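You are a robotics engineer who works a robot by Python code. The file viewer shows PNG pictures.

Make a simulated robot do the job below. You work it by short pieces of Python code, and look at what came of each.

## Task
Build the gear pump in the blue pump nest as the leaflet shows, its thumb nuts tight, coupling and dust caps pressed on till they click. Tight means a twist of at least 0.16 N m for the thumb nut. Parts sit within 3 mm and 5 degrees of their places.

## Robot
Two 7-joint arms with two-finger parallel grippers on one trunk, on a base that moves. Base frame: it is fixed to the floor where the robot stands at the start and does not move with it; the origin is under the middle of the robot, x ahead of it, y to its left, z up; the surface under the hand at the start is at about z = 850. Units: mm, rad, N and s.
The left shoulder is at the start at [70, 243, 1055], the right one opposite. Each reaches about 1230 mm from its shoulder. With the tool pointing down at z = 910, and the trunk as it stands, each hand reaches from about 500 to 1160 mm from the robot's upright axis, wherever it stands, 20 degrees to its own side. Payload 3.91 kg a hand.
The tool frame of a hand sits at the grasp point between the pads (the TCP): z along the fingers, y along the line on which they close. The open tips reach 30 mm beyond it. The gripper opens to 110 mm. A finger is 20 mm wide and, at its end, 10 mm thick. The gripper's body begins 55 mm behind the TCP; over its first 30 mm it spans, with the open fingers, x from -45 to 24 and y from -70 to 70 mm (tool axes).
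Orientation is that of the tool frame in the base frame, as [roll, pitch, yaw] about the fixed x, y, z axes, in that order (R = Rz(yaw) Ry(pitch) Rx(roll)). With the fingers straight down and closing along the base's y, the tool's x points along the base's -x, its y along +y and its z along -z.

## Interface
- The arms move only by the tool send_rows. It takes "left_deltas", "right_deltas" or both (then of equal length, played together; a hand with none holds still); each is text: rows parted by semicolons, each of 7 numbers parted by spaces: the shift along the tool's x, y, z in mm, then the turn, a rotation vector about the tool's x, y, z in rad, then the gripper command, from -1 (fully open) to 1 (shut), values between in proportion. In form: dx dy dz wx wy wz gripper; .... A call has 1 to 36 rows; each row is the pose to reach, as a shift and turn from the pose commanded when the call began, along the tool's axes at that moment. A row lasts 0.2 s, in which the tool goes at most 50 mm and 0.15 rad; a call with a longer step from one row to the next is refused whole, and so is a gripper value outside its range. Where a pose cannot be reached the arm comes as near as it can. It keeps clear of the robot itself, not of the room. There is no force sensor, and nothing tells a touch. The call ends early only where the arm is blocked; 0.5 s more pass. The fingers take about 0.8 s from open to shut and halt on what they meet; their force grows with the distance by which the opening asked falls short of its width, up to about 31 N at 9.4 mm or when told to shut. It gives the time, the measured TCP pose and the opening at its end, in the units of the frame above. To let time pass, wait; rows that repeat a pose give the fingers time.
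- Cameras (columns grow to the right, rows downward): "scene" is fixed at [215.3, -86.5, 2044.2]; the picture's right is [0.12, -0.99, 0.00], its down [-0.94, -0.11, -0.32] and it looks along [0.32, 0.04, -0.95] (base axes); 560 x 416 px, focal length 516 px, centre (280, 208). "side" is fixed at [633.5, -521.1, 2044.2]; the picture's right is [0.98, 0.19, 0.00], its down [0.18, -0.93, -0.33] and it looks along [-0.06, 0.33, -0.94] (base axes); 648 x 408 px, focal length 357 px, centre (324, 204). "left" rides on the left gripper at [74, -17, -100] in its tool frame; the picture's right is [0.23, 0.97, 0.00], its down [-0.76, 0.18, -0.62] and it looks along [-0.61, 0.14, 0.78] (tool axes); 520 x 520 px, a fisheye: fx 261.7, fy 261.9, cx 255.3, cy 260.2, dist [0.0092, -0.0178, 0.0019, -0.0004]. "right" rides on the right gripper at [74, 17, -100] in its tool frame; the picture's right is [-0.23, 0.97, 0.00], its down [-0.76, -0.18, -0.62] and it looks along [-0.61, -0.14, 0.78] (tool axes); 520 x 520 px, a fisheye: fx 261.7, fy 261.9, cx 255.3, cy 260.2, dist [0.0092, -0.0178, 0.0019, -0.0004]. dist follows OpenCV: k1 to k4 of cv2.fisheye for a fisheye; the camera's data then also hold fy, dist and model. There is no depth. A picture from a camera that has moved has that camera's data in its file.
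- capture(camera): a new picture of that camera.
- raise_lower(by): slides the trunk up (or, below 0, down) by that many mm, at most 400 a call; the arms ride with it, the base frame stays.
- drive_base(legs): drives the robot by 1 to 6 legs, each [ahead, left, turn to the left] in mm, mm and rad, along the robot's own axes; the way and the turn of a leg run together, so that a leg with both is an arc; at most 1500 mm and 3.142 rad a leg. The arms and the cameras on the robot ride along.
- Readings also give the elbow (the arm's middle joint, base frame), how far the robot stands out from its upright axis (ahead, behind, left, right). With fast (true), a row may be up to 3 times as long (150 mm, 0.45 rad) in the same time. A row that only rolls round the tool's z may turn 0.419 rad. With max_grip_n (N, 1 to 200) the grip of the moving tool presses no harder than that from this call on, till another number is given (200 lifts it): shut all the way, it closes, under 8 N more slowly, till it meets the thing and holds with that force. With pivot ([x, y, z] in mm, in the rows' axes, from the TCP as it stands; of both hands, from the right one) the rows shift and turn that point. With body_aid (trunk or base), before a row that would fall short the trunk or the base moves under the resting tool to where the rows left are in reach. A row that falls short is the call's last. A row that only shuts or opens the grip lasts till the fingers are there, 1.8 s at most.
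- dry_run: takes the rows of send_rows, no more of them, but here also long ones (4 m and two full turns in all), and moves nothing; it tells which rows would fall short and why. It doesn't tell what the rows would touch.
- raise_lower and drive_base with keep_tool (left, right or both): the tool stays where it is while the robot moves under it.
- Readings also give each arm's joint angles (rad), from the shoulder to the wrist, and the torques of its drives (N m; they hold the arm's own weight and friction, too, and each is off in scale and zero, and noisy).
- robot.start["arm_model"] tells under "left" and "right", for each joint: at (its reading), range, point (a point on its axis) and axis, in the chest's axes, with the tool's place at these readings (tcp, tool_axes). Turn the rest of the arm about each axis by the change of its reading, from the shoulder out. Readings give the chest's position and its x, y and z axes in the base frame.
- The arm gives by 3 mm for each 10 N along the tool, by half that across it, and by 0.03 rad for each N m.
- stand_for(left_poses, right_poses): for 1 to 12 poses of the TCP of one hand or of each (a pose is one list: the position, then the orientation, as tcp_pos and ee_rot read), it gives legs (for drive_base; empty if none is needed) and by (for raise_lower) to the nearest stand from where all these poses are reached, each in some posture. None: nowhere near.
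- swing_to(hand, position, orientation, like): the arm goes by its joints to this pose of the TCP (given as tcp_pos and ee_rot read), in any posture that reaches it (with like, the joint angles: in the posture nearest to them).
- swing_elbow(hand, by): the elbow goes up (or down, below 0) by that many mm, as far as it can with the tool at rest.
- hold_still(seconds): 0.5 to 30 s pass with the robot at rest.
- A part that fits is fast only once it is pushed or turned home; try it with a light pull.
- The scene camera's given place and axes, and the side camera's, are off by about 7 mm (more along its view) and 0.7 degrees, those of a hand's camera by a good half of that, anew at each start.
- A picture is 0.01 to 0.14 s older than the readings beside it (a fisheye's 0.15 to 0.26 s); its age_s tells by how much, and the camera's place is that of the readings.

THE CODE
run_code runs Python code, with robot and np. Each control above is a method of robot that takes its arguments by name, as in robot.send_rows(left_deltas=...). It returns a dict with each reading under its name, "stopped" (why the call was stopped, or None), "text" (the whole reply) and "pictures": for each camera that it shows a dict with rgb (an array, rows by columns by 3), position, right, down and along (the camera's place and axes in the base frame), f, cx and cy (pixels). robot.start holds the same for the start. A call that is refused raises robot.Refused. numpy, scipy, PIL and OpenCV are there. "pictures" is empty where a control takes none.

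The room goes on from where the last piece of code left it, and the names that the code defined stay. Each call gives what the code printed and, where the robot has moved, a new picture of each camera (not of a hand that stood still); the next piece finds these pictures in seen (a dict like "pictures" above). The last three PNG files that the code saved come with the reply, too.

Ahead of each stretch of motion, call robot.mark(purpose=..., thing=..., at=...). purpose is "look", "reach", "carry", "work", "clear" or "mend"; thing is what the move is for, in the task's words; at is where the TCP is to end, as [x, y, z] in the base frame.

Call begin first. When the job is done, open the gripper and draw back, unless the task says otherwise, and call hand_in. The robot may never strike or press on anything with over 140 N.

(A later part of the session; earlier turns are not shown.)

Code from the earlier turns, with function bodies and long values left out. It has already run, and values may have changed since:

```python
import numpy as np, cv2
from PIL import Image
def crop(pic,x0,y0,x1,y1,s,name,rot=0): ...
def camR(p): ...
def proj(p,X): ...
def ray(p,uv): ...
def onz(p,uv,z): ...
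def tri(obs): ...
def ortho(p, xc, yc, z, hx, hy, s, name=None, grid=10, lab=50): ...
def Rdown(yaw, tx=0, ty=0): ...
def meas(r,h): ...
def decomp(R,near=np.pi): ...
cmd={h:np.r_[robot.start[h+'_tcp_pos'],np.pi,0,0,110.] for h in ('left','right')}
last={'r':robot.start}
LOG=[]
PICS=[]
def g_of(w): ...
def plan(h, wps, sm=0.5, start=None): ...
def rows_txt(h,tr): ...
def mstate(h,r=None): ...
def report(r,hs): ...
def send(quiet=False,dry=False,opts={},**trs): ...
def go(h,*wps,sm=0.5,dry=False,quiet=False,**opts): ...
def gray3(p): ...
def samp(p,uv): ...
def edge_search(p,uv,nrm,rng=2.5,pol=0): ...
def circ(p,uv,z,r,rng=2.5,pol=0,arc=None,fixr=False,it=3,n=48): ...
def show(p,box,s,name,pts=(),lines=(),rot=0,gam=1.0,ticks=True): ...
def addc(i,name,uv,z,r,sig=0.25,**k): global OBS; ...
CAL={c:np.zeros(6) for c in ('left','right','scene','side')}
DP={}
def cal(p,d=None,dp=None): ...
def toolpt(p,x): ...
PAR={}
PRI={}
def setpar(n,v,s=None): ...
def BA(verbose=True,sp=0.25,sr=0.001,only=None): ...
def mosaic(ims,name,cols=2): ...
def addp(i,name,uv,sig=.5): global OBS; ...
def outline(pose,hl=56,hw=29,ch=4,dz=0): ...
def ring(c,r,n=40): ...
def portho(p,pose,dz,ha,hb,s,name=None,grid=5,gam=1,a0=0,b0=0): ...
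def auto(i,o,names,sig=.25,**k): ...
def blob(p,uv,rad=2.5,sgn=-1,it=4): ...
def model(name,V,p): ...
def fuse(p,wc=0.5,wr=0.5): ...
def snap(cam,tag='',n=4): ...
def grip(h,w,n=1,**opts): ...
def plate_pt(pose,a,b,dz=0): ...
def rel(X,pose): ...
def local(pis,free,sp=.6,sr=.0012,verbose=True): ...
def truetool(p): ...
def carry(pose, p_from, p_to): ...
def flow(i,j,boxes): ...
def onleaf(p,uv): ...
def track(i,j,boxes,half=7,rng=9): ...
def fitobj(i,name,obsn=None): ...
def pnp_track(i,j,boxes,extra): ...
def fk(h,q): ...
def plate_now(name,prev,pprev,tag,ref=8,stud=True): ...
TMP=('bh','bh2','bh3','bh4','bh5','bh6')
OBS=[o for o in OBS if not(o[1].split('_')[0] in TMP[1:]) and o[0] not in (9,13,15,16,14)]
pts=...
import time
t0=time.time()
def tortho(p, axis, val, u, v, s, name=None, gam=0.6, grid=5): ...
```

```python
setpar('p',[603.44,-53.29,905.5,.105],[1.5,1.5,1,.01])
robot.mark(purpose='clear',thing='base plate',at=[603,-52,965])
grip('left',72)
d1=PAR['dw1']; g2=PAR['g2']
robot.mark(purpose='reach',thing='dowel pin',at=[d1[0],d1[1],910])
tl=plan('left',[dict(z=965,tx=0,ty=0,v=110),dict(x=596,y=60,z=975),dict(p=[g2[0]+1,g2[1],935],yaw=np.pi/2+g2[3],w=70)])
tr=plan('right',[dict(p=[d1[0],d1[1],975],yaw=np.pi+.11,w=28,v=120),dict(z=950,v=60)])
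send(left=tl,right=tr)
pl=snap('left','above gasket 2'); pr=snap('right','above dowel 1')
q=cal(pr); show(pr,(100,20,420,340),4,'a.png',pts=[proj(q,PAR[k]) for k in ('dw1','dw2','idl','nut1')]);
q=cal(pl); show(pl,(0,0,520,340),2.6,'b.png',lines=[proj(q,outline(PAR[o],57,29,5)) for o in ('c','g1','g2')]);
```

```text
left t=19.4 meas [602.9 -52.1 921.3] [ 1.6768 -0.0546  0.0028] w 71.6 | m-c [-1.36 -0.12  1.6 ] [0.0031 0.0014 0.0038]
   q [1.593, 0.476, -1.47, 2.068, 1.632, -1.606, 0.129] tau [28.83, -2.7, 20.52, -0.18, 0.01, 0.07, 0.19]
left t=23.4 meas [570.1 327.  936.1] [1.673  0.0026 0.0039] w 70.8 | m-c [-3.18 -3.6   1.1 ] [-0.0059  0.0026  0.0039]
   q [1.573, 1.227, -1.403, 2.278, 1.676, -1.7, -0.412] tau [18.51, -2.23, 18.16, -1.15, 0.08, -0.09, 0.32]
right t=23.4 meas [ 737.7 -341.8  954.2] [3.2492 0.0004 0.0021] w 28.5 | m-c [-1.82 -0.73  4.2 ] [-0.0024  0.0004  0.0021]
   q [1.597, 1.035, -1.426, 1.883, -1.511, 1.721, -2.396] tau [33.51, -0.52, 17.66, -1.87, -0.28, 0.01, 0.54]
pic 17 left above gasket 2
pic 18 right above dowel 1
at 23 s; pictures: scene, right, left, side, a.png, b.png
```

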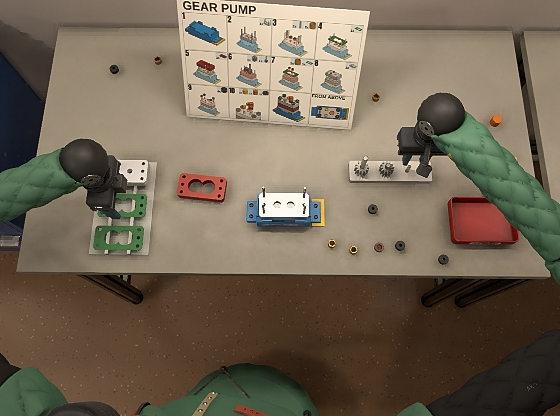

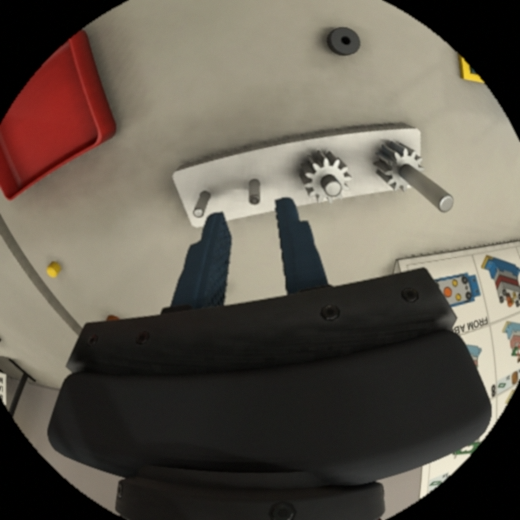

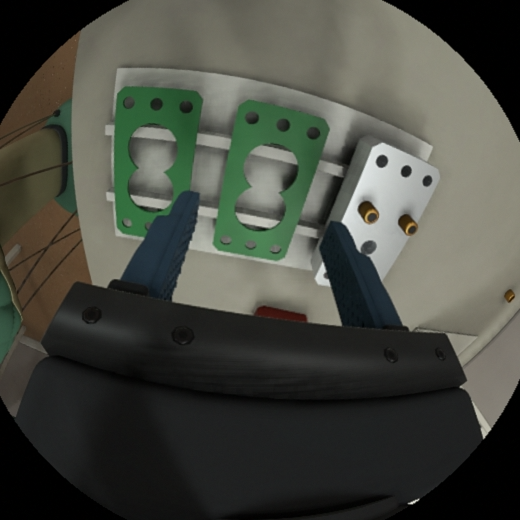

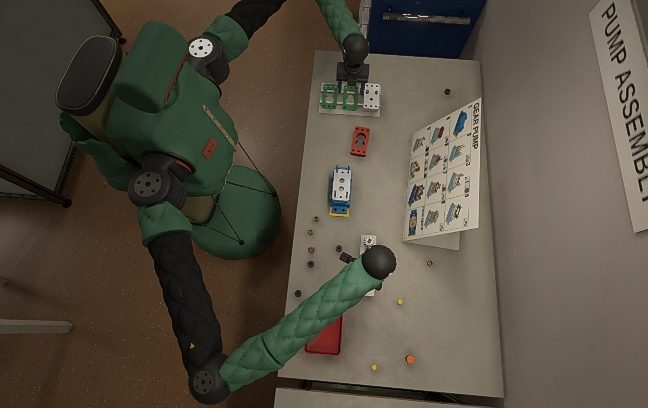

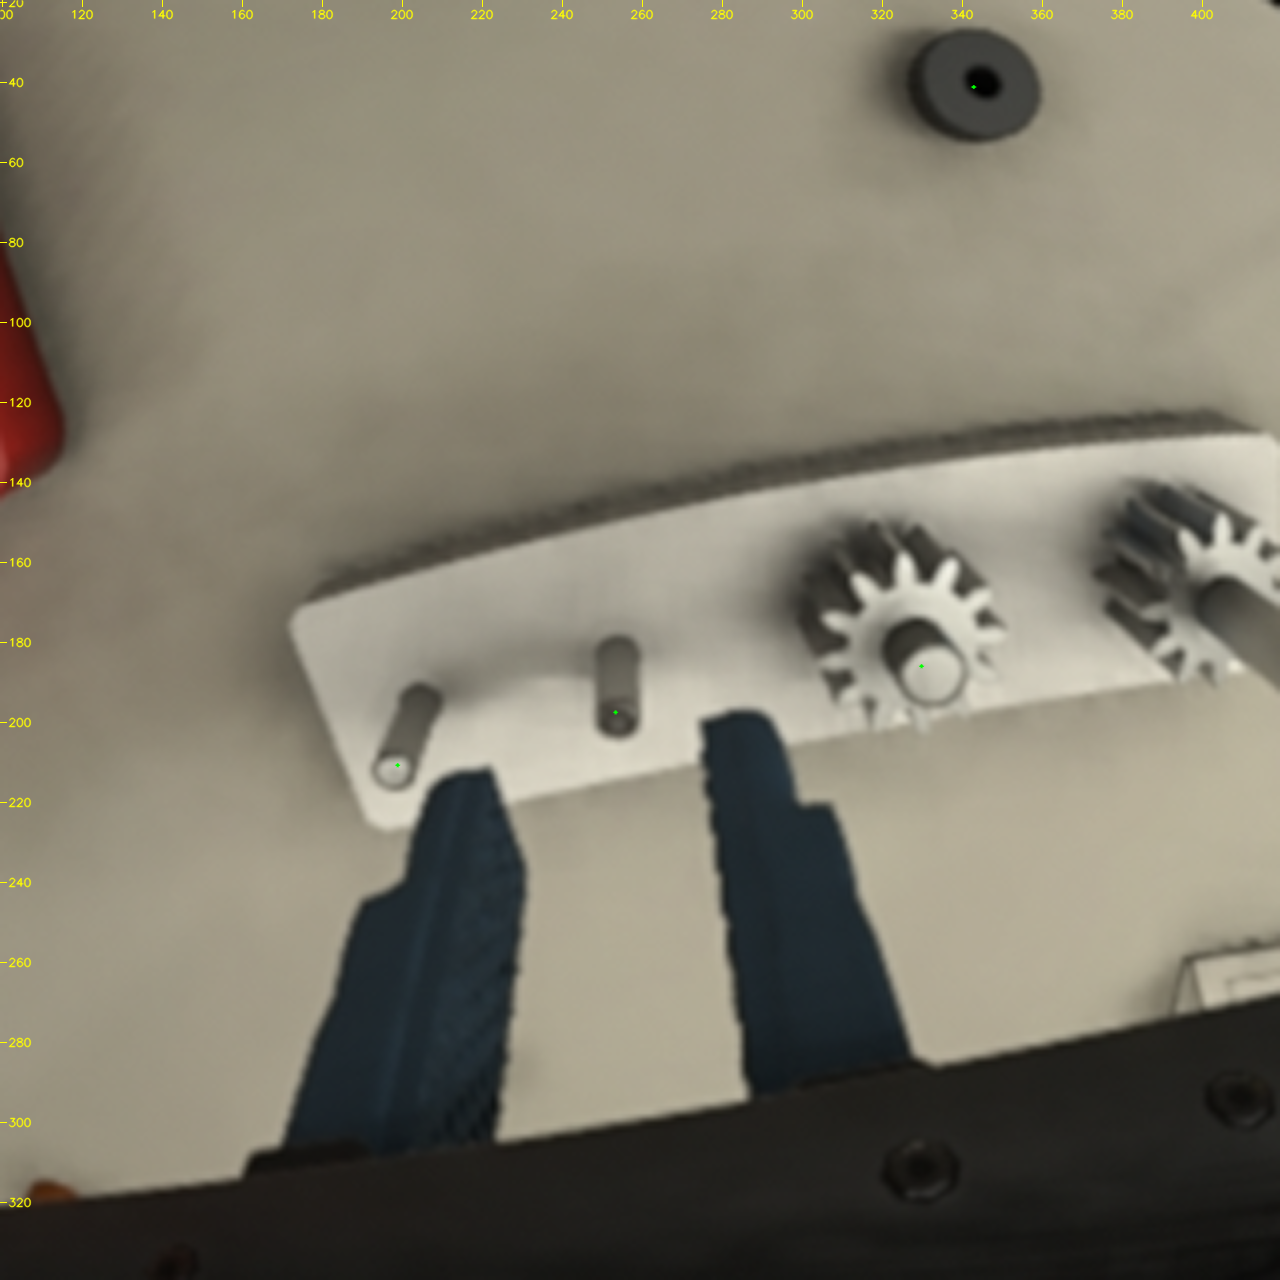

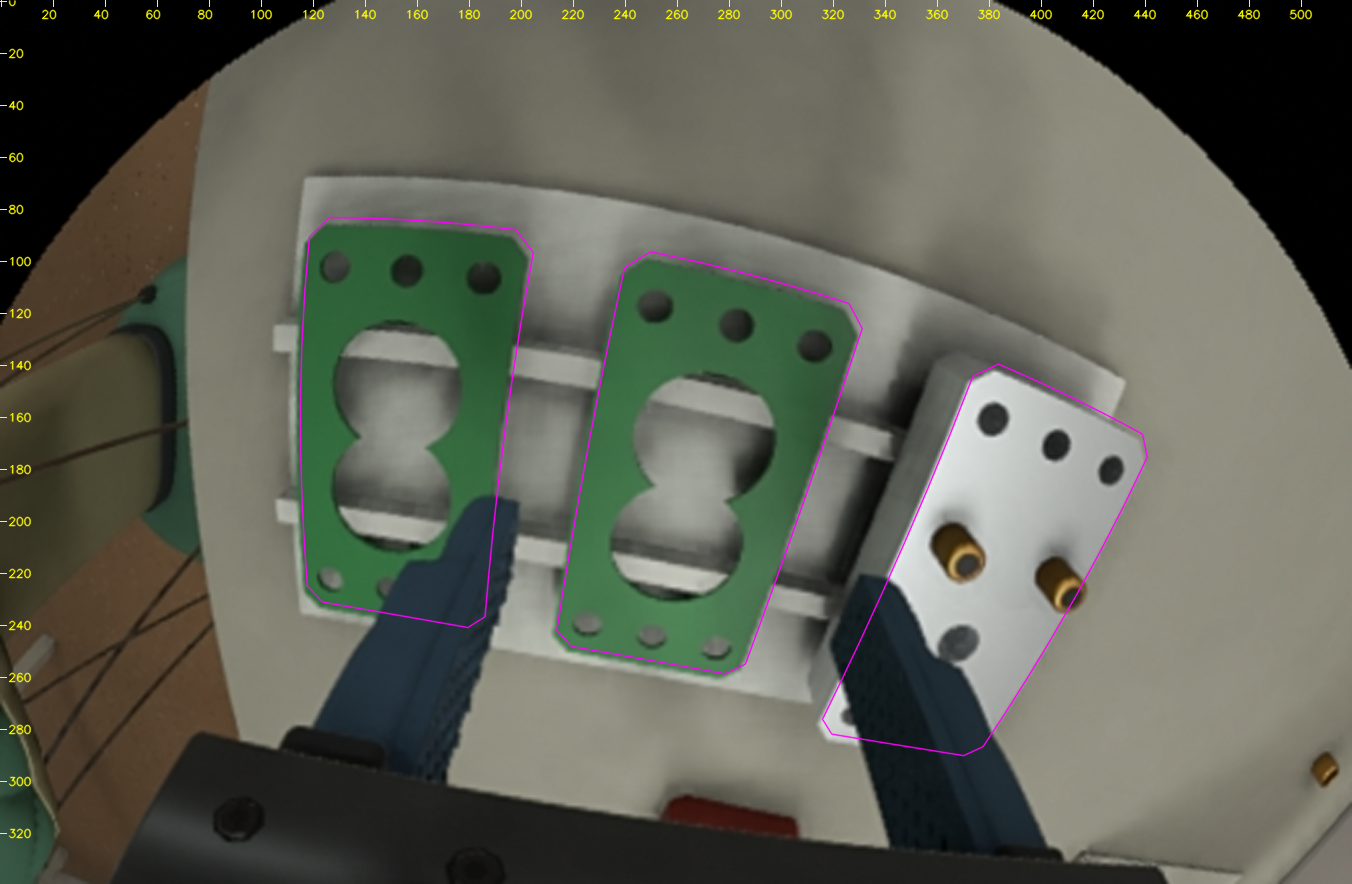

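```python
auto(17,'g1',['0a','0d','0b','1a'],rng=4); auto(17,'g2',['0a','0d','0b','1a','1d','1b'],rng=4); auto(17,'c',['0a','0d','0b','s'],rng=4)
for k,uv,r in (('dw1',(254,199.6),2.9),('dw2',(198,212.3),2.9),('idl',(332.8,188.3),4.8),('nut1',(345.3,39.8),3.2)): addc(18,k,uv,PAR[k][2],r,.3,rng=1.5)
S2=snap('scene','leaflet',n=12)
crop(S2,175,0,375,132,7,'a.png')
mosaic([show(PICS[18],(200,185,300,260),7,None,gam=.6),show(PICS[18],(410,170,470,225),10,None),show(PICS[18],(30,245,90,295),10,None),show(PICS[18],(440,40,500,95),10,None)],'b.png')
crop(PICS[18],390,235,520,470,6,'c.png',180)
```

```text
17 g1_0a [128.17 102.27] [467.58 363.79 864.88] r 4.31 rms 0.03
17 g1_0d [155.95 103.83] [487.16 365.84 864.88] r 4.18 rms 0.04
17 g1_0b [185.59 106.46] [506.58 368.06 864.88] r 4.20 rms 0.08
17 g1_1a [126.95 221.8 ] [477.76 272.74 864.88] r 3.58 rms 0.11
17 g2_0a [251.56 117.4 ] [547.57 372.34 865.04] r 4.12 rms 0.05
17 g2_0d [282.87 124.76] [567.09 374.32 865.04] r 4.15 rms 0.04
17 g2_0b [312.94 132.74] [586.53 376.54 865.04] r 4.20 rms 0.07
17 g2_1a [225.51 238.91] [557.1  281.26 865.04] r 3.60 rms 0.07
17 g2_1d [250.23 243.6 ] [576.27 283.15 865.04] r 3.56 rms 0.11
17 g2_1b [274.91 248.11] [595.75 285.31 865.04] r 3.54 rms 0.10
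17 c_0a [381.55 160.88] [627.49 380.8  885.09] r 4.12 rms 0.04
17 c_0d [405.86 170.91] [647.02 382.93 885.09] r 4.09 rms 0.04
17 c_0b [426.96 180.53] [666.54 385.01 885.09] r 4.09 rms 0.03
17 c_s [368.17 247.26] [653.52 321.7  885.09] r 6.30 rms 0.08
18 dw1 [253.99 198.9 ] [ 740.56 -340.81  892.04] r 3.96 rms 0.07
18 dw2 [197.89 213.25] [ 745.81 -381.94  892.25] r 3.63 rms 0.17
18 idl [332.67 187.97] [ 735.52 -287.37  897.37] r 4.88 rms 0.09
18 nut1 [345.31  40.08] [ 632.69 -263.23  862.36] r 3.23 rms 0.05
pic 19 scene leaflet
at 23 s; pictures: a.png, b.png, c.png
```

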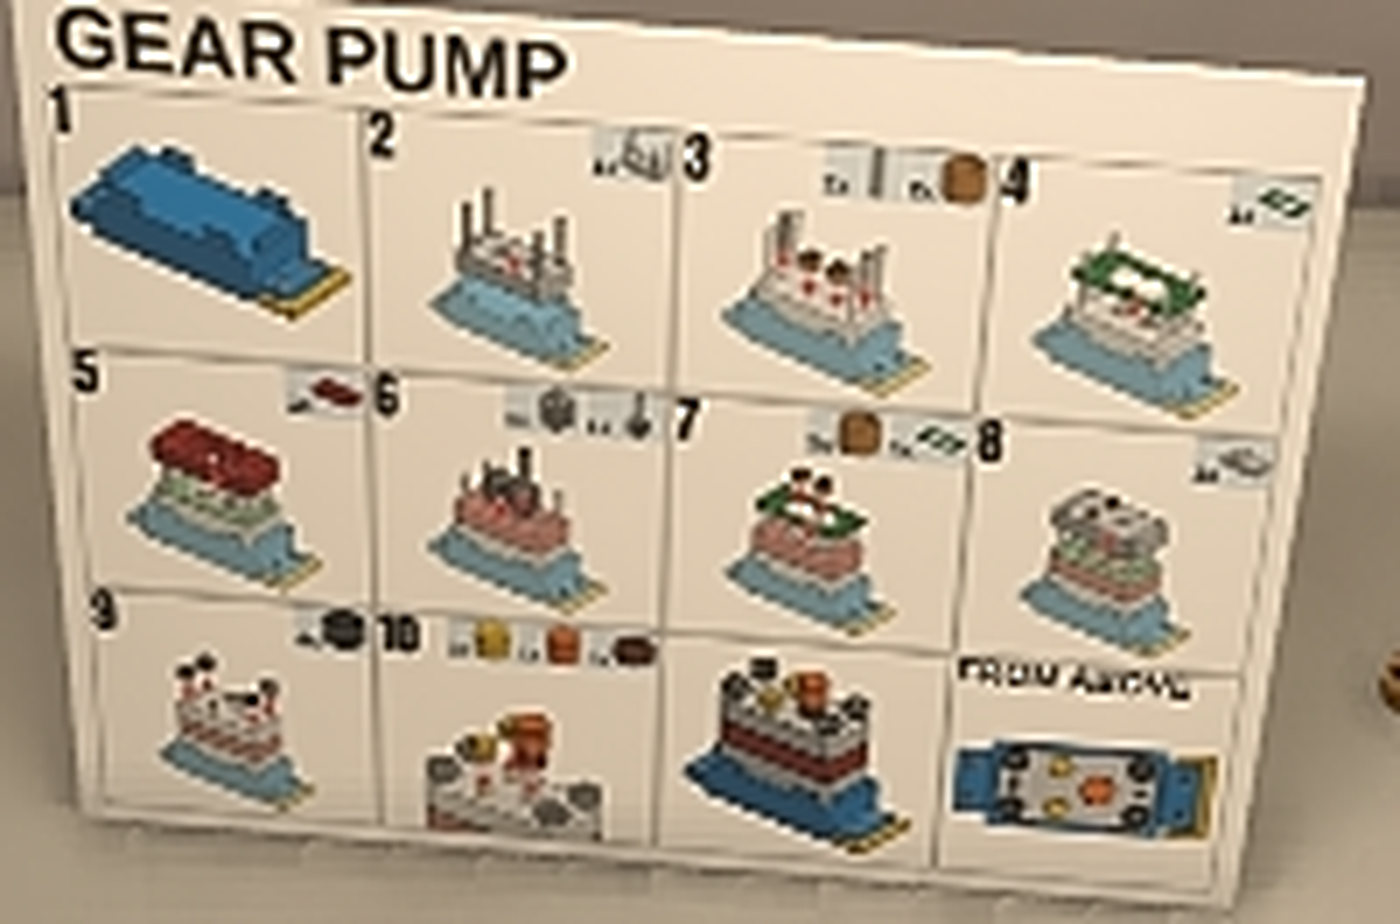

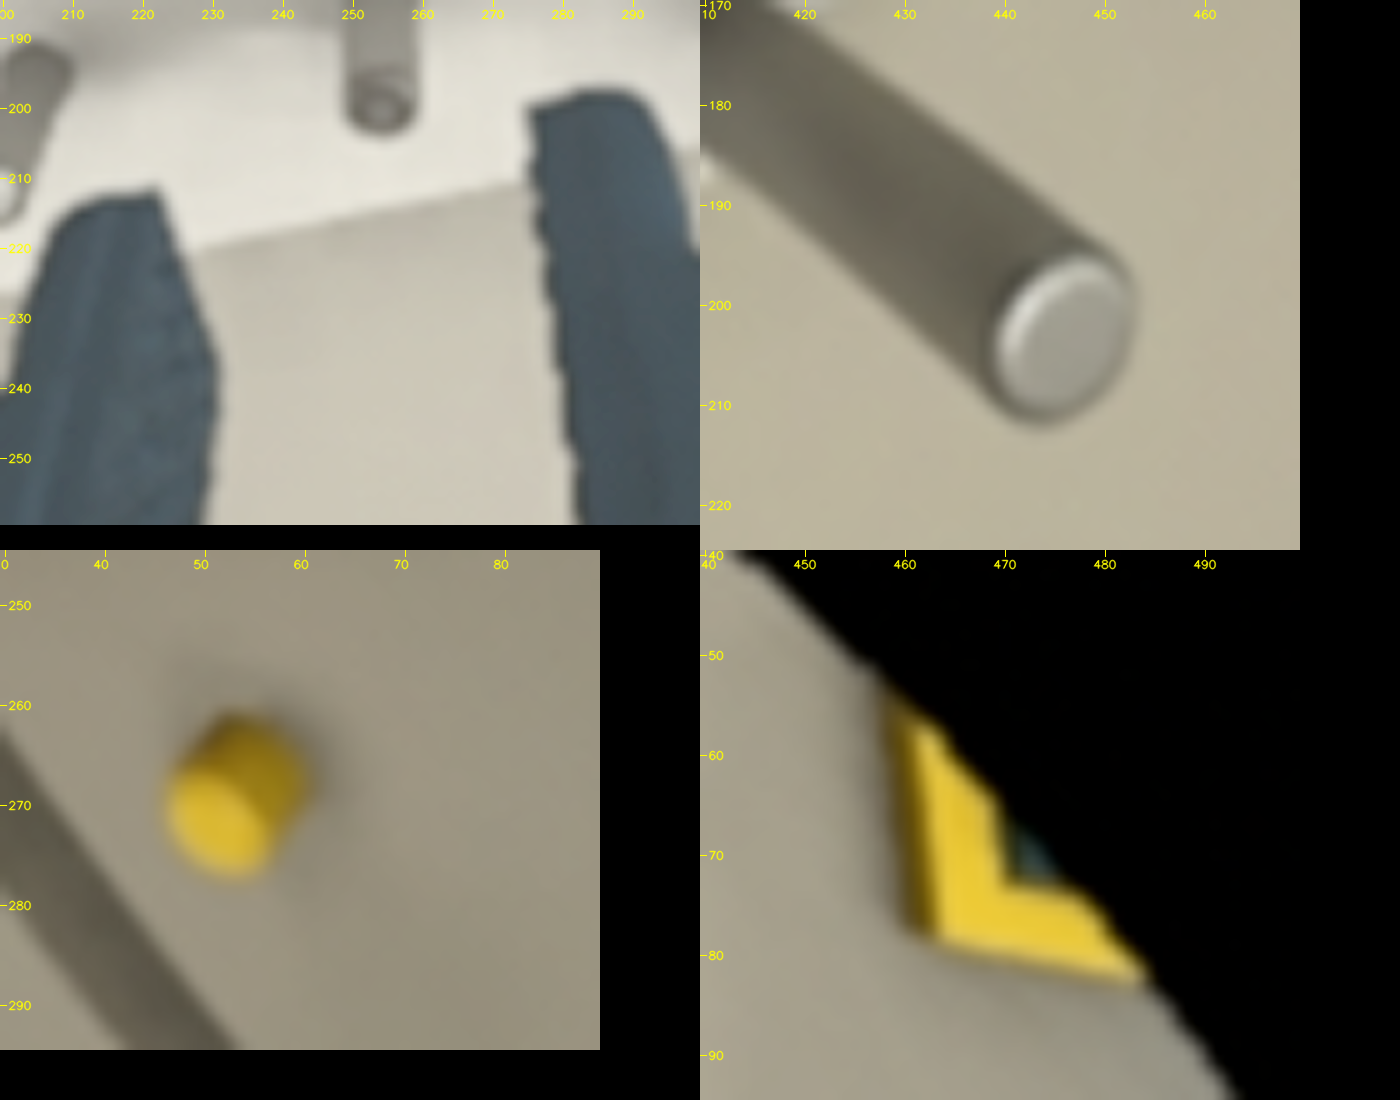

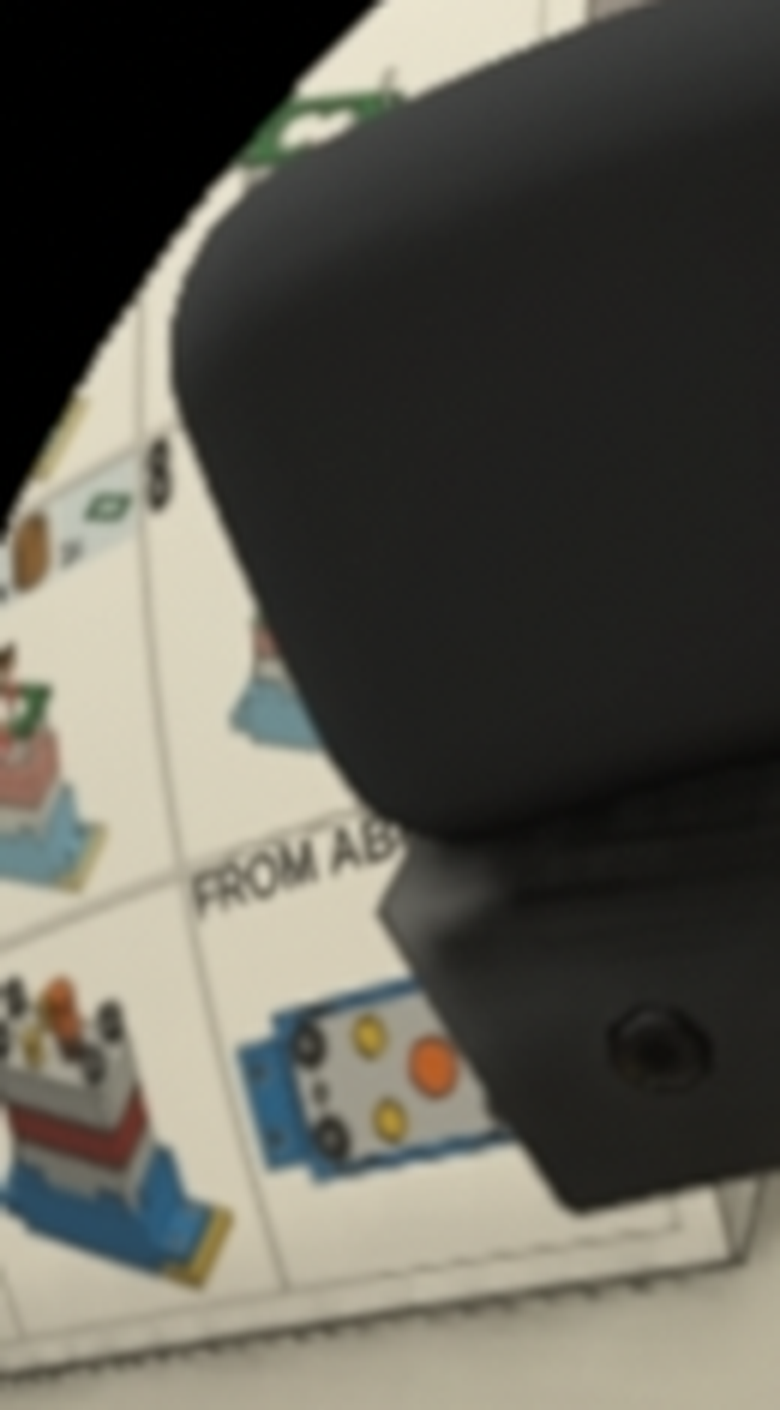

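```python
addp(18,'dw1',(254,199.9),.3); addp(18,'dw2',(198,212.2),.3); addp(18,'drv',(446,202.6),.3); addp(18,'cap2',(51.8,271.7),.4)
for n_,uv in {'fing_1_-1':(222.3,210.8),'fing_-1_-1':(231.3,237),'fing_1_1':(274.5,199.3)}.items(): addp(18,n_,uv,.6)
OBS=[o for o in OBS if not(o[0]==17 and o[1] in('g1_1a','g2_1a','g2_1d','g2_1b'))]
BA(['geo','fing','n','g1','g2','c','h','dw1','dw2','idl','drv','nut1','cap2'],sp=.8,sr=.002)
def intool(p,X): t,R=truetool(p); return R.T@(np.asarray(X[:3])-t)
for i,k in ((18,'dw1'),(17,'g2')):
    p=PICS[i]; print(k,'in tool',np.round(intool(p,PAR[k]),2),'true-cmd',np.round(truetool(p)[0]-p['cmd'][:3],2),np.round(decomp(truetool(p)[1],p['cmd'][3])-p['cmd'][3:6],4))
```

```text
cost 87.1 n 378
geo [45.887 19.494 15.294] +- [0.088 0.055 0.066]
fing [ 9.548  0.865 29.88 ] +- [0.101 0.207 0.486]
h [640.092 149.915 869.676  -0.001] +- [0.428 0.396 0.88  0.002]
g1 [492.587 321.675 865.847   0.11 ] +- [0.486 0.49  0.984 0.004]
g2 [571.973 330.178 866.02    0.108] +- [0.471 0.465 0.955 0.003]
c [651.354 338.675 886.016   0.106] +- [0.504 0.466 0.93  0.002]
n [602.857 -53.062 882.332   0.107] +- [0.437 0.425 0.968 0.002]
dw1 [ 739.101 -340.394  895.632] +- [0.813 0.684 1.493]
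dw2 [ 743.396 -380.455  894.691] +- [0.895 0.82  1.602]
idl [ 733.272 -288.494  901.519] +- [0.698 0.606 1.321]
drv [ 726.57  -228.82   942.402] +- [0.599 0.537 1.171]
nut1 [ 633.531 -264.555  866.073] +- [0.659 0.621 1.391]
cap2 [ 801.591 -602.607  861.918] +- [1.349 1.691 2.028]
left [-5.293  -3.3019  5.5037 -0.0022  0.0008  0.0034] +- [0.405  0.3049 0.7189 0.0016 0.0018 0.0014]
right [-1.9379  1.5582 -2.6598 -0.0036  0.0043  0.0056] +- [0.6295 0.5407 0.8131 0.003  0.0032 0.0021]
scene [  0.904    0.9774 -12.828   -0.0045   0.0028  -0.0059] +- [4.463  3.83   2.3547 0.0029 0.0039 0.0016]
side [ 0.5726 -2.7374 -2.2936 -0.0027 -0.0005  0.0013] +- [4.5707 3.4614 3.8467 0.0033 0.0038 0.0014]
 pic 4 rms 0.16 [-0.3221  0.8185 -0.0384  0.0005  0.0002 -0.0002] []
 pic 5 rms 0.19 [-0.0972 -1.0629  0.2796  0.0002  0.0008 -0.0004] []
 pic 6 rms 0.19 [ 0.9951  0.5753 -0.0171 -0.0005 -0.0017 -0.0001] []
 pic 7 rms 0.17 [-0.0663 -0.9399  0.3105 -0.0003  0.0003  0.0001] []
 pic 8 rms 0.04 [ 0.4682 -1.2156  0.1001 -0.0005 -0.0002 -0.0001] []
 pic 12 rms 0.03 [-0.0381  0.0269  0.0261  0.0001  0.0001  0.0001] []
 pic 17 rms 0.05 [ 0.2298  1.0238 -0.4132  0.0003 -0.0001  0.0001] []
 pic 18 rms 0.25 [ 0.0099  0.1109 -1.0893  0.0005  0.0002 -0.0003] []
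dw1 in tool [-0.61  0.92 57.55] true-cmd [-0.8  -0.33  3.18] [-0.0019  0.0004  0.0023]
g2 in tool [ 1.74  2.12 69.73] true-cmd [-3.   -2.57  0.75] [-0.0056  0.0029  0.0034]
at 23 s; pictures: none, as the robot has not moved
```

```python
go('right',dict(dx=.5,dy=1.0,dz=-43.5,w=20,v=70),sm=.3)
p=snap('right','at dowel 1'); i=len(PICS)-1; q=cal(p)
show(p,(170,110,400,300),6,'a.png',pts=[proj(q,PAR[k]) for k in ('dw1','dw2','idl')],gam=.8);
```

```text
right t=25.5 meas [ 737.5 -339.8  910.5] [ 3.2492 -0.0006 -0.0001] w 20.6 | m-c [-2.52  0.27  4.  ] [-0.0024 -0.0006 -0.0001]
   q [1.543, 1.04, -1.442, 1.897, -1.557, 1.67, -2.395] tau [34.7, 1.0, 16.86, -1.84, -0.48, 0.04, 0.48]
pic 20 right at dowel 1
at 26 s; pictures: scene, right, side, a.png
```

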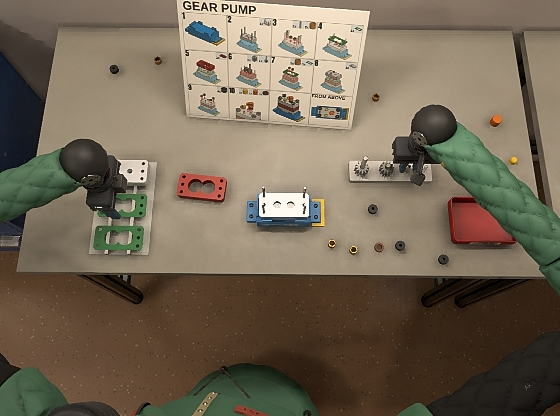

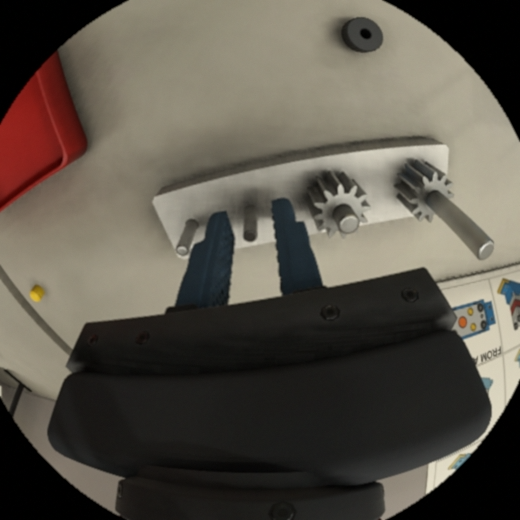

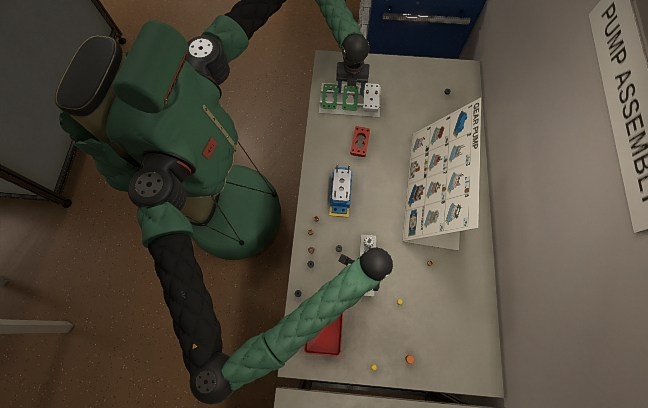

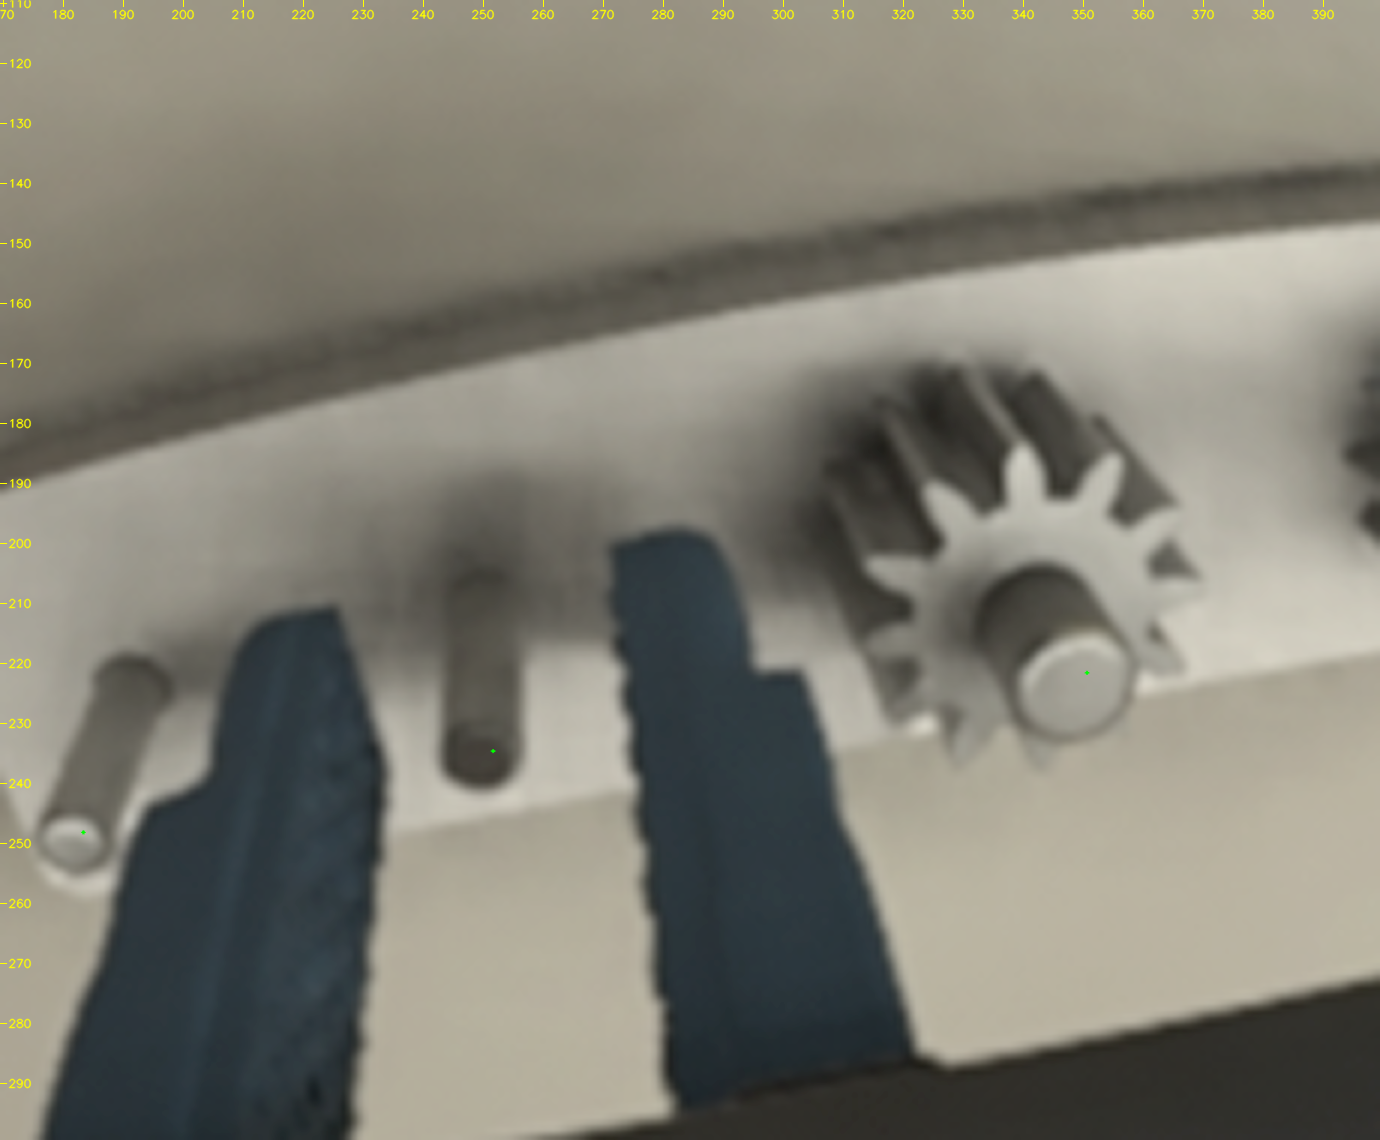

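```python
addp(20,'dw1',(249.8,235.9),.4); addp(20,'dw2',(181.7,250),.3)
addc(20,'idl',(348.7,223.6),901.5,4.6,.3,rng=1.5); addc(20,'nut1',(365.5,33.7),866,3.2,.3,rng=3); addc(20,'drv',(486,250.5),942.4,4.8,.3,rng=2)
for n_,uv in {'fing_1_-1':(226,210),'fing_-1_-1':(234.2,236.5),'fing_1_1':(270.8,200.2)}.items(): addp(20,n_,uv,.6)
mosaic([show(PICS[20],(460,225,510,275),10,None,pts=[o[2] for o in OBS if o[0]==20]),show(PICS[20],(335,10,395,60),10,None,pts=[o[2] for o in OBS if o[0]==20]),show(PICS[20],(15,270,65,320),10,None),show(PICS[20],(225,195,275,245),10,None,gam=.6)],'a.png')
BA(['fing','dw1','dw2','idl','drv','nut1'],sp=.8,sr=.002)
p=PICS[20]; print(np.round(intool(p,PAR['dw1']),2),'true-cmd',np.round(truetool(p)[0]-p['cmd'][:3],2),np.round(decomp(truetool(p)[1],p['cmd'][3])-p['cmd'][3:6],4))
def cyl(c,r,z0,z1,q):
    # silhouette lines of an upright cylinder
    d=np.asarray(c[:2])-q['position'][:2]; D=np.linalg.norm(d); u=d/D; v=np.array([-u[1],u[0]]); out=[]
    for s in (-1,1):
        e=np.asarray(c[:2])+r*(s*v*np.sqrt(1-(r/D)**2)-u*r/D); out.append(proj(q,np.array([[*e,z] for z in np.linspace(z0,z1,8)])))
    return out+[proj(q,ring([c[0],c[1],z],r)) for z in (z0,z1)]
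q=cal(p); show(p,(165,170,380,265),7,'b.png',lines=cyl(PAR['dw1'],3.3,866,PAR['dw1'][2]-1,q)+cyl(PAR['dw2'],3.3,866,PAR['dw2'][2]-1,q)+cyl(PAR['idl'],5,886,PAR['idl'][2]-.7,q));
```

```text
20 idl [348.73 223.56] [ 734.35 -289.48  901.5 ] r 4.91 rms 0.09
20 nut1 [365.28  33.33] [ 634.39 -265.81  866.  ] r 3.19 rms 0.03
20 drv [486.   250.49] [ 727.91 -229.81  942.4 ] r 5.64 rms 0.15
cost 133.7 n 394
fing [ 9.615  1.386 29.954] +- [0.096 0.195 0.486]
dw1 [ 738.944 -340.584  896.251] +- [0.737 0.54  1.313]
dw2 [ 743.124 -380.664  895.953] +- [0.804 0.673 1.372]
idl [ 733.004 -288.562  902.626] +- [0.62  0.487 1.143]
drv [ 726.398 -228.877  943.386] +- [0.541 0.472 1.024]
nut1 [ 633.184 -264.704  866.575] +- [0.575 0.515 1.221]
left [-4.622  -3.5413  4.4146 -0.0027  0.0005  0.0035] +- [0.395  0.3045 0.7026 0.0016 0.0018 0.0014]
right [-1.181   1.9322 -3.6808 -0.0026  0.0032  0.0056] +- [0.5995 0.5084 0.803  0.0028 0.003  0.0019]
scene [  0.3601   1.6307 -10.6886  -0.0049   0.003   -0.0061] +- [4.4591 3.8189 2.2746 0.0028 0.0039 0.0015]
side [ 0.2921 -3.1176 -0.2671 -0.0026 -0.0005  0.0013] +- [4.5722 3.4511 3.7284 0.0033 0.0038 0.0013]
 pic 5 rms 0.19 [-0.1048 -1.1788  0.2248  0.0003  0.0009 -0.0005] []
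 pic 6 rms 0.19 [ 1.0495  0.466  -0.0999 -0.0005 -0.0015 -0.0002] []
 pic 7 rms 0.18 [-0.1647 -1.232   0.2924 -0.0004  0.0003  0.0002] []
 pic 8 rms 0.05 [ 0.3651 -1.5076  0.069  -0.0006 -0.0002 -0.    ] []
 pic 12 rms 0.04 [-0.0021  0.0535  0.0278  0.0001  0.      0.    ] []
 pic 17 rms 0.05 [ 0.1125  0.8974 -0.4338  0.0003  0.     -0.    ] []
 pic 18 rms 0.37 [ 0.3273 -0.2238 -1.0104  0.0004  0.0004 -0.0004] []
 pic 20 rms 1.14 [-0.5566  0.8453 -0.1241 -0.0001 -0.0004  0.0004] [('fing_1_-1', [2.1, -0.6]), ('fing_-1_-1', [2.9, 0.2]), ('fing_1_1', [-2.7, 0.4])]
[-1.53 -1.5  14.78] true-cmd [-2.76  0.83  4.53] [-0.0013 -0.0016 -0.0004]
at 26 s; pictures: a.png, b.png
```

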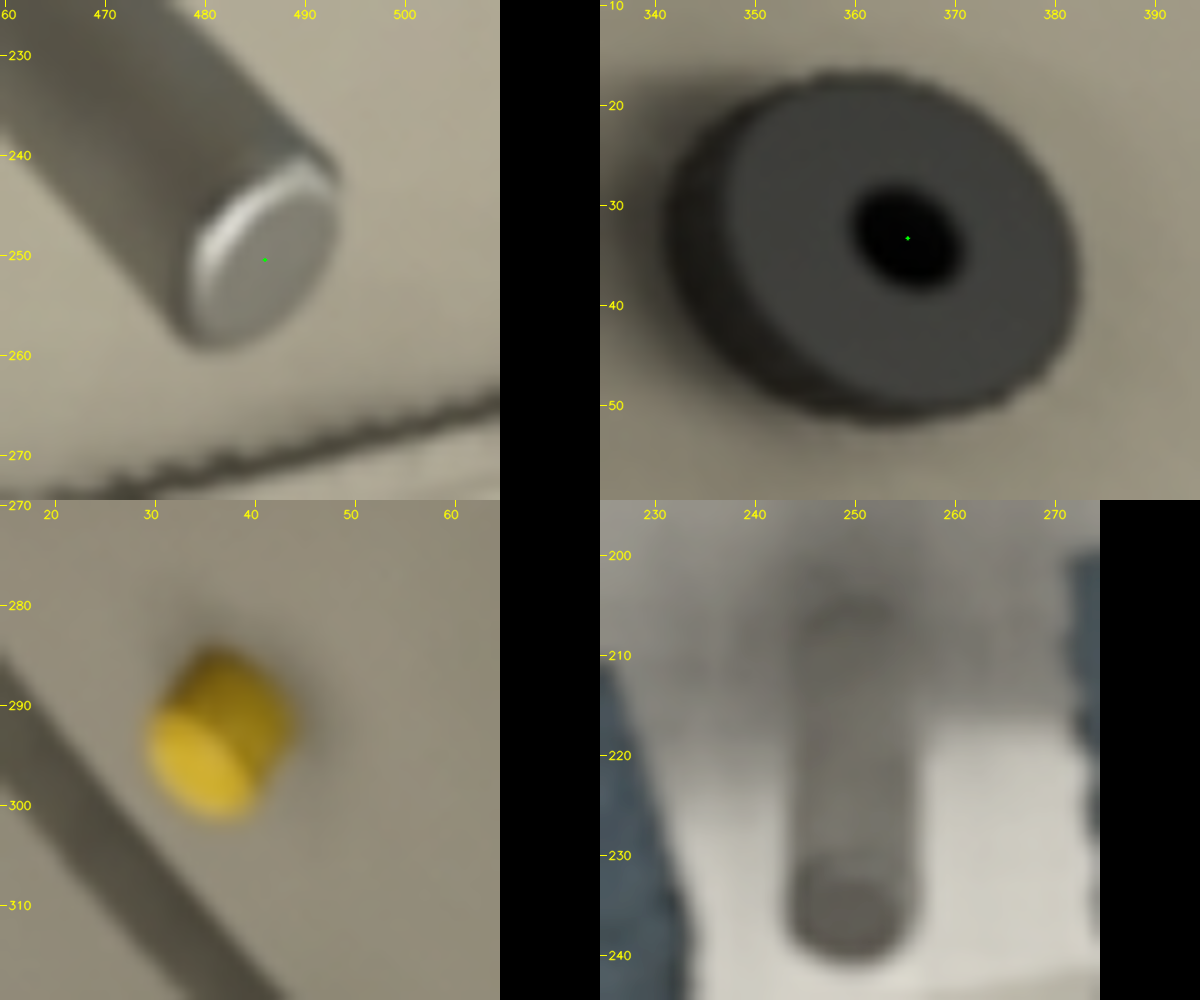

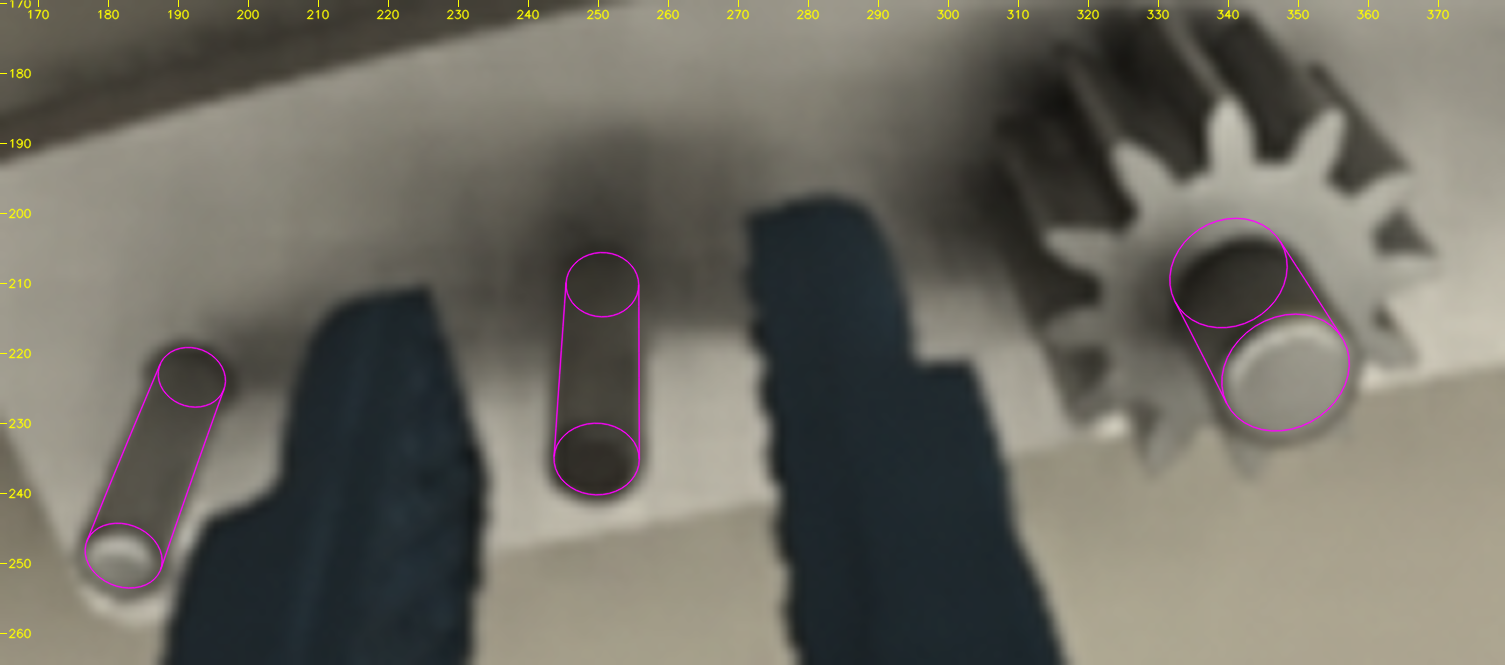

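```python
def hold(t=.5):
    r=robot.hold_still(seconds=t); last['r']=r; LOG.append(({h:cmd[h].copy() for h in cmd},{k:v for k,v in r.items() if k!='pictures'})); return r
r=hold(); report(r,['left','right'])
p=snap('right','at dowel 1 settled'); pl=snap('left','above gasket settled')
def shift(a,b,box):
    x0,y0,x1,y1=box; A=cv2.cvtColor(a['rgb'],cv2.COLOR_RGB2GRAY).astype(np.float32)[y0:y1,x0:x1]; B=cv2.cvtColor(b['rgb'],cv2.COLOR_RGB2GRAY).astype(np.float32)[y0:y1,x0:x1]
    _,W=cv2.findTransformECC(A,B,np.eye(2,3,dtype=np.float32),cv2.MOTION_TRANSLATION,(3,50,1e-5),None,1); return np.round(W[:,2],2)
print('gear',shift(PICS[20],p,(315,165,375,240)),'nut',shift(PICS[20],p,(335,12,390,58)),'finger',shift(PICS[20],p,(262,245,330,280)),'cap',shift(PICS[20],p,(22,275,55,310)))
print('left',shift(PICS[17],pl,(230,95,330,160)),shift(PICS[17],pl,(20,120,70,200)))
print(PICS[20]['raw'][0],p['raw'][0],PICS[17]['raw'][0],pl['raw'][0])
```

```text
left t=26.0 meas [570.1 327.  936. ] [1.673  0.0026 0.0039] w 70.8 | m-c [-3.18 -3.6   1.  ] [-0.0059  0.0026  0.0039]
   q [1.573, 1.227, -1.403, 2.278, 1.676, -1.7, -0.412] tau [18.95, -2.76, 18.24, -0.69, -0.06, -0.07, 0.27]
right t=26.0 meas [ 737.6 -339.8  910.5] [ 3.2492 -0.0006 -0.0001] w 20.6 | m-c [-2.42  0.27  4.  ] [-0.0024 -0.0006 -0.0001]
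   q [1.543, 1.04, -1.442, 1.897, -1.557, 1.67, -2.395] tau [33.79, 0.92, 17.12, -1.79, -0.42, 0.0, 0.5]
pic 21 right at dowel 1 settled
pic 22 left above gasket settled
gear [ 0.87 -0.74] nut [0.67 0.09] finger [-5.3   1.51] cap [ 0.4  -0.34]
left [ 0.15 -1.6 ] [ 0.08 -0.42]
[ 662.9 -331.  1011.5] [ 662.9 -331.  1011.5] [ 545.6  398.4 1036.2] [ 545.7  398.5 1036.2]
at 26 s; pictures: scene, side
```

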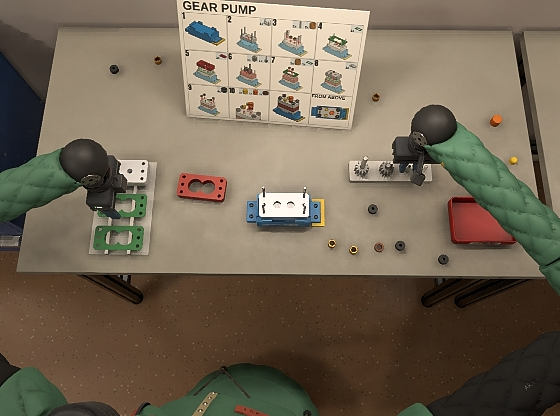

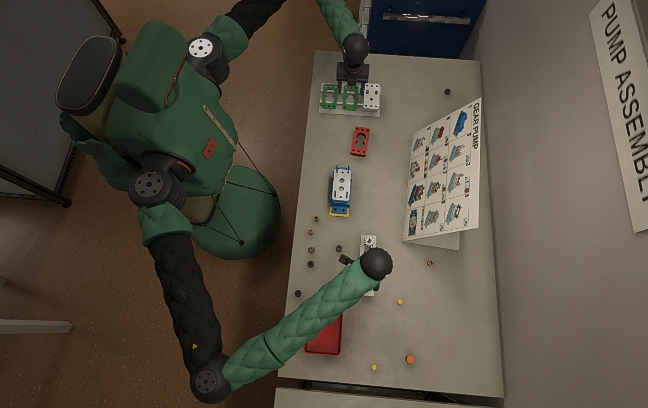

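```python
STALE={4,5,6,7,8,17,18,20}
def SP(i,sp,sr): return np.array([1.2]*3+[.002]*3) if i in STALE else np.array([sp]*3+[sr]*3)
from scipy.sparse import lil_matrix
def BA(verbose=True,sp=0.5,sr=0.0012):
    obs=OBS; pis=sorted({o[0] for o in obs}); cams=sorted({PICS[i]['cam'] for i in pis})
    byp={i:[o for o in obs if o[0]==i] for i in pis}
    class Spy(dict):
        def __getitem__(s,k): s.used.add(k); return dict.__getitem__(s,k)
    dep={}
    for i in pis:
        V=Spy(PAR); V.used=set()
        for o in byp[i]: model(o[1],V,PICS[i])
        dep[i]=V.used|{'cam'+PICS[i]['cam']}|({i} if PICS[i]['cam'] in cmd else set())
    names=[n for n in PAR if any(n in d for d in dep.values())]; sl={}; x0=[]
    def add(n,v): sl[n]=np.arange(len(x0),len(x0)+len(v)); x0.extend(v)
    for n in names: add(n,PAR[n])
    for c in cams: add('cam'+c,CAL[c])
    hp=[i for i in pis if PICS[i]['cam'] in cmd]
    for i in hp: add(i,DP.get(id(PICS[i]),np.zeros(6)))
    x=np.array(x0); mu=np.zeros(len(x)); W=np.zeros(len(x))
    for n in names:
        if n in PRI: mu[sl[n]]=PRI[n][0]; W[sl[n]]=1/PRI[n][1]**2
    for c in cams: W[sl['cam'+c]]=1/(np.array([3,3,3,.006,.006,.006]) if c in cmd else np.array([6,6,9,.01,.01,.01]))**2
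    for i in hp: W[sl[i]]=1/SP(i,sp,sr)**2
    def ri(i,x):
        p=PICS[i]; V={n:x[sl[n]] for n in dep[i] if n in PAR}; d=x[sl['cam'+p['cam']]]
        X=np.array([model(o[1],V,p) for o in byp[i]]); e=proj(cal(p,d,x[sl[i]] if i in hp else None),X)
        isf=np.array([o[1].startswith('fing') for o in byp[i]])
        if isf.any(): e[isf]=proj(cal(p,d,np.zeros(6)),X[isf])
        return ((e-np.array([o[2] for o in byp[i]]))/np.array([o[3] for o in byp[i]])[:,None]).ravel()
    for it in range(6):
        H=np.diag(W+1e-9); g=W*(x-mu); cost=(W*(x-mu)**2).sum(); m=0
        for i in pis:
            r=ri(i,x); idx=np.concatenate([sl[n] for n in dep[i]]); J=np.zeros((len(r),len(idx)))
            for k,j in enumerate(idx): y=x.copy(); y[j]+=1e-5; J[:,k]=(ri(i,y)-r)/1e-5
            w=1/np.sqrt(1+r*r/4); H[np.ix_(idx,idx)]+=J.T@(w[:,None]*J); g[idx]+=J.T@(w*r); cost+=(w*r*r).sum(); m+=len(r)
        dx=-np.linalg.solve(H,g); x=x+dx
        if np.abs(dx).max()<.01: break
    sd=np.sqrt(np.diag(np.linalg.inv(H)))
    for n in names: PAR[n]=x[sl[n]].copy()
    for c in cams: CAL[c]=x[sl['cam'+c]].copy()
    for i in hp: DP[id(PICS[i])]=x[sl[i]].copy()
    if verbose:
        print('cost %.1f n %d'%(cost,m))
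        for n in names:
            if verbose is True or n in verbose: print(n,np.round(PAR[n],3),'+-',np.round(sd[sl[n]],3))
        for c in cams:
            if c in cmd: print(c,np.round(CAL[c],4),'+-',np.round(sd[sl['cam'+c]],4))
        for i in pis:
            e=ri(i,x).reshape(-1,2)*np.array([o[3] for o in byp[i]])[:,None]; bad=[(o[1],np.round(k,1).tolist()) for o,k in zip(byp[i],e) if np.abs(k).max()>2.5*o[3]]
            if i in pis[-3:] or bad: print(' pic',i,'rms %.2f'%np.sqrt((e**2).mean()),np.round(x[sl[i]],4) if i in hp else '',bad)
OBS=[o for o in OBS if not(o[1].startswith('fing') and o[0] in (5,6,18,20))]
auto(22,'g1',['0a','0d','0b'],rng=4); auto(22,'g2',['0a','0d','0b'],rng=4); auto(22,'c',['0a','0d','0b','s'],rng=4)
addc(21,'idl',(349.6,222.9),902,4.8,.3,rng=1.5); addc(21,'nut1',(366,33.4),866,3.2,.2,rng=3); addc(21,'drv',(486.3,250),943,5.5,.4,rng=2)
addp(20,'cap2',(34.5,296.2),.4); addp(21,'cap2',(34.9,295.9),.4)
mosaic([show(PICS[21],(170,190,290,260),10,None,gam=.6),show(PICS[22],(175,180,350,260),7,None,gam=.6)],'a.png',1)
```

```text
22 g1_0a [128.6  100.81] [467.6  365.73 866.84] r 4.25 rms 0.04
22 g1_0d [156.38 102.27] [487.06 367.82 866.84] r 4.12 rms 0.03
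22 g1_0b [186.   105.05] [506.4  369.93 866.84] r 4.14 rms 0.05
22 g2_0a [251.74 115.77] [547.02 374.3  867.04] r 4.12 rms 0.04
22 g2_0d [283.02 122.96] [566.39 376.39 867.04] r 4.14 rms 0.04
22 g2_0b [313.04 131.18] [585.75 378.46 867.04] r 4.20 rms 0.04
22 c_0a [381.68 159.07] [626.39 382.81 887.08] r 4.09 rms 0.04
22 c_0d [405.89 169.23] [645.76 384.87 887.08] r 4.08 rms 0.05
22 c_0b [426.93 178.93] [665.12 386.93 887.08] r 4.07 rms 0.04
22 c_s [368.38 245.69] [652.26 324.09 887.08] r 6.25 rms 0.07
21 idl [349.65 222.55] [ 733.54 -288.61  902.  ] r 4.89 rms 0.05
21 nut1 [365.91  33.46] [ 633.69 -264.88  866.  ] r 3.20 rms 0.03
21 drv [486.12 249.51] [ 727.03 -229.24  943.  ] r 5.56 rms 0.17
at 26 s; pictures: a.png
```

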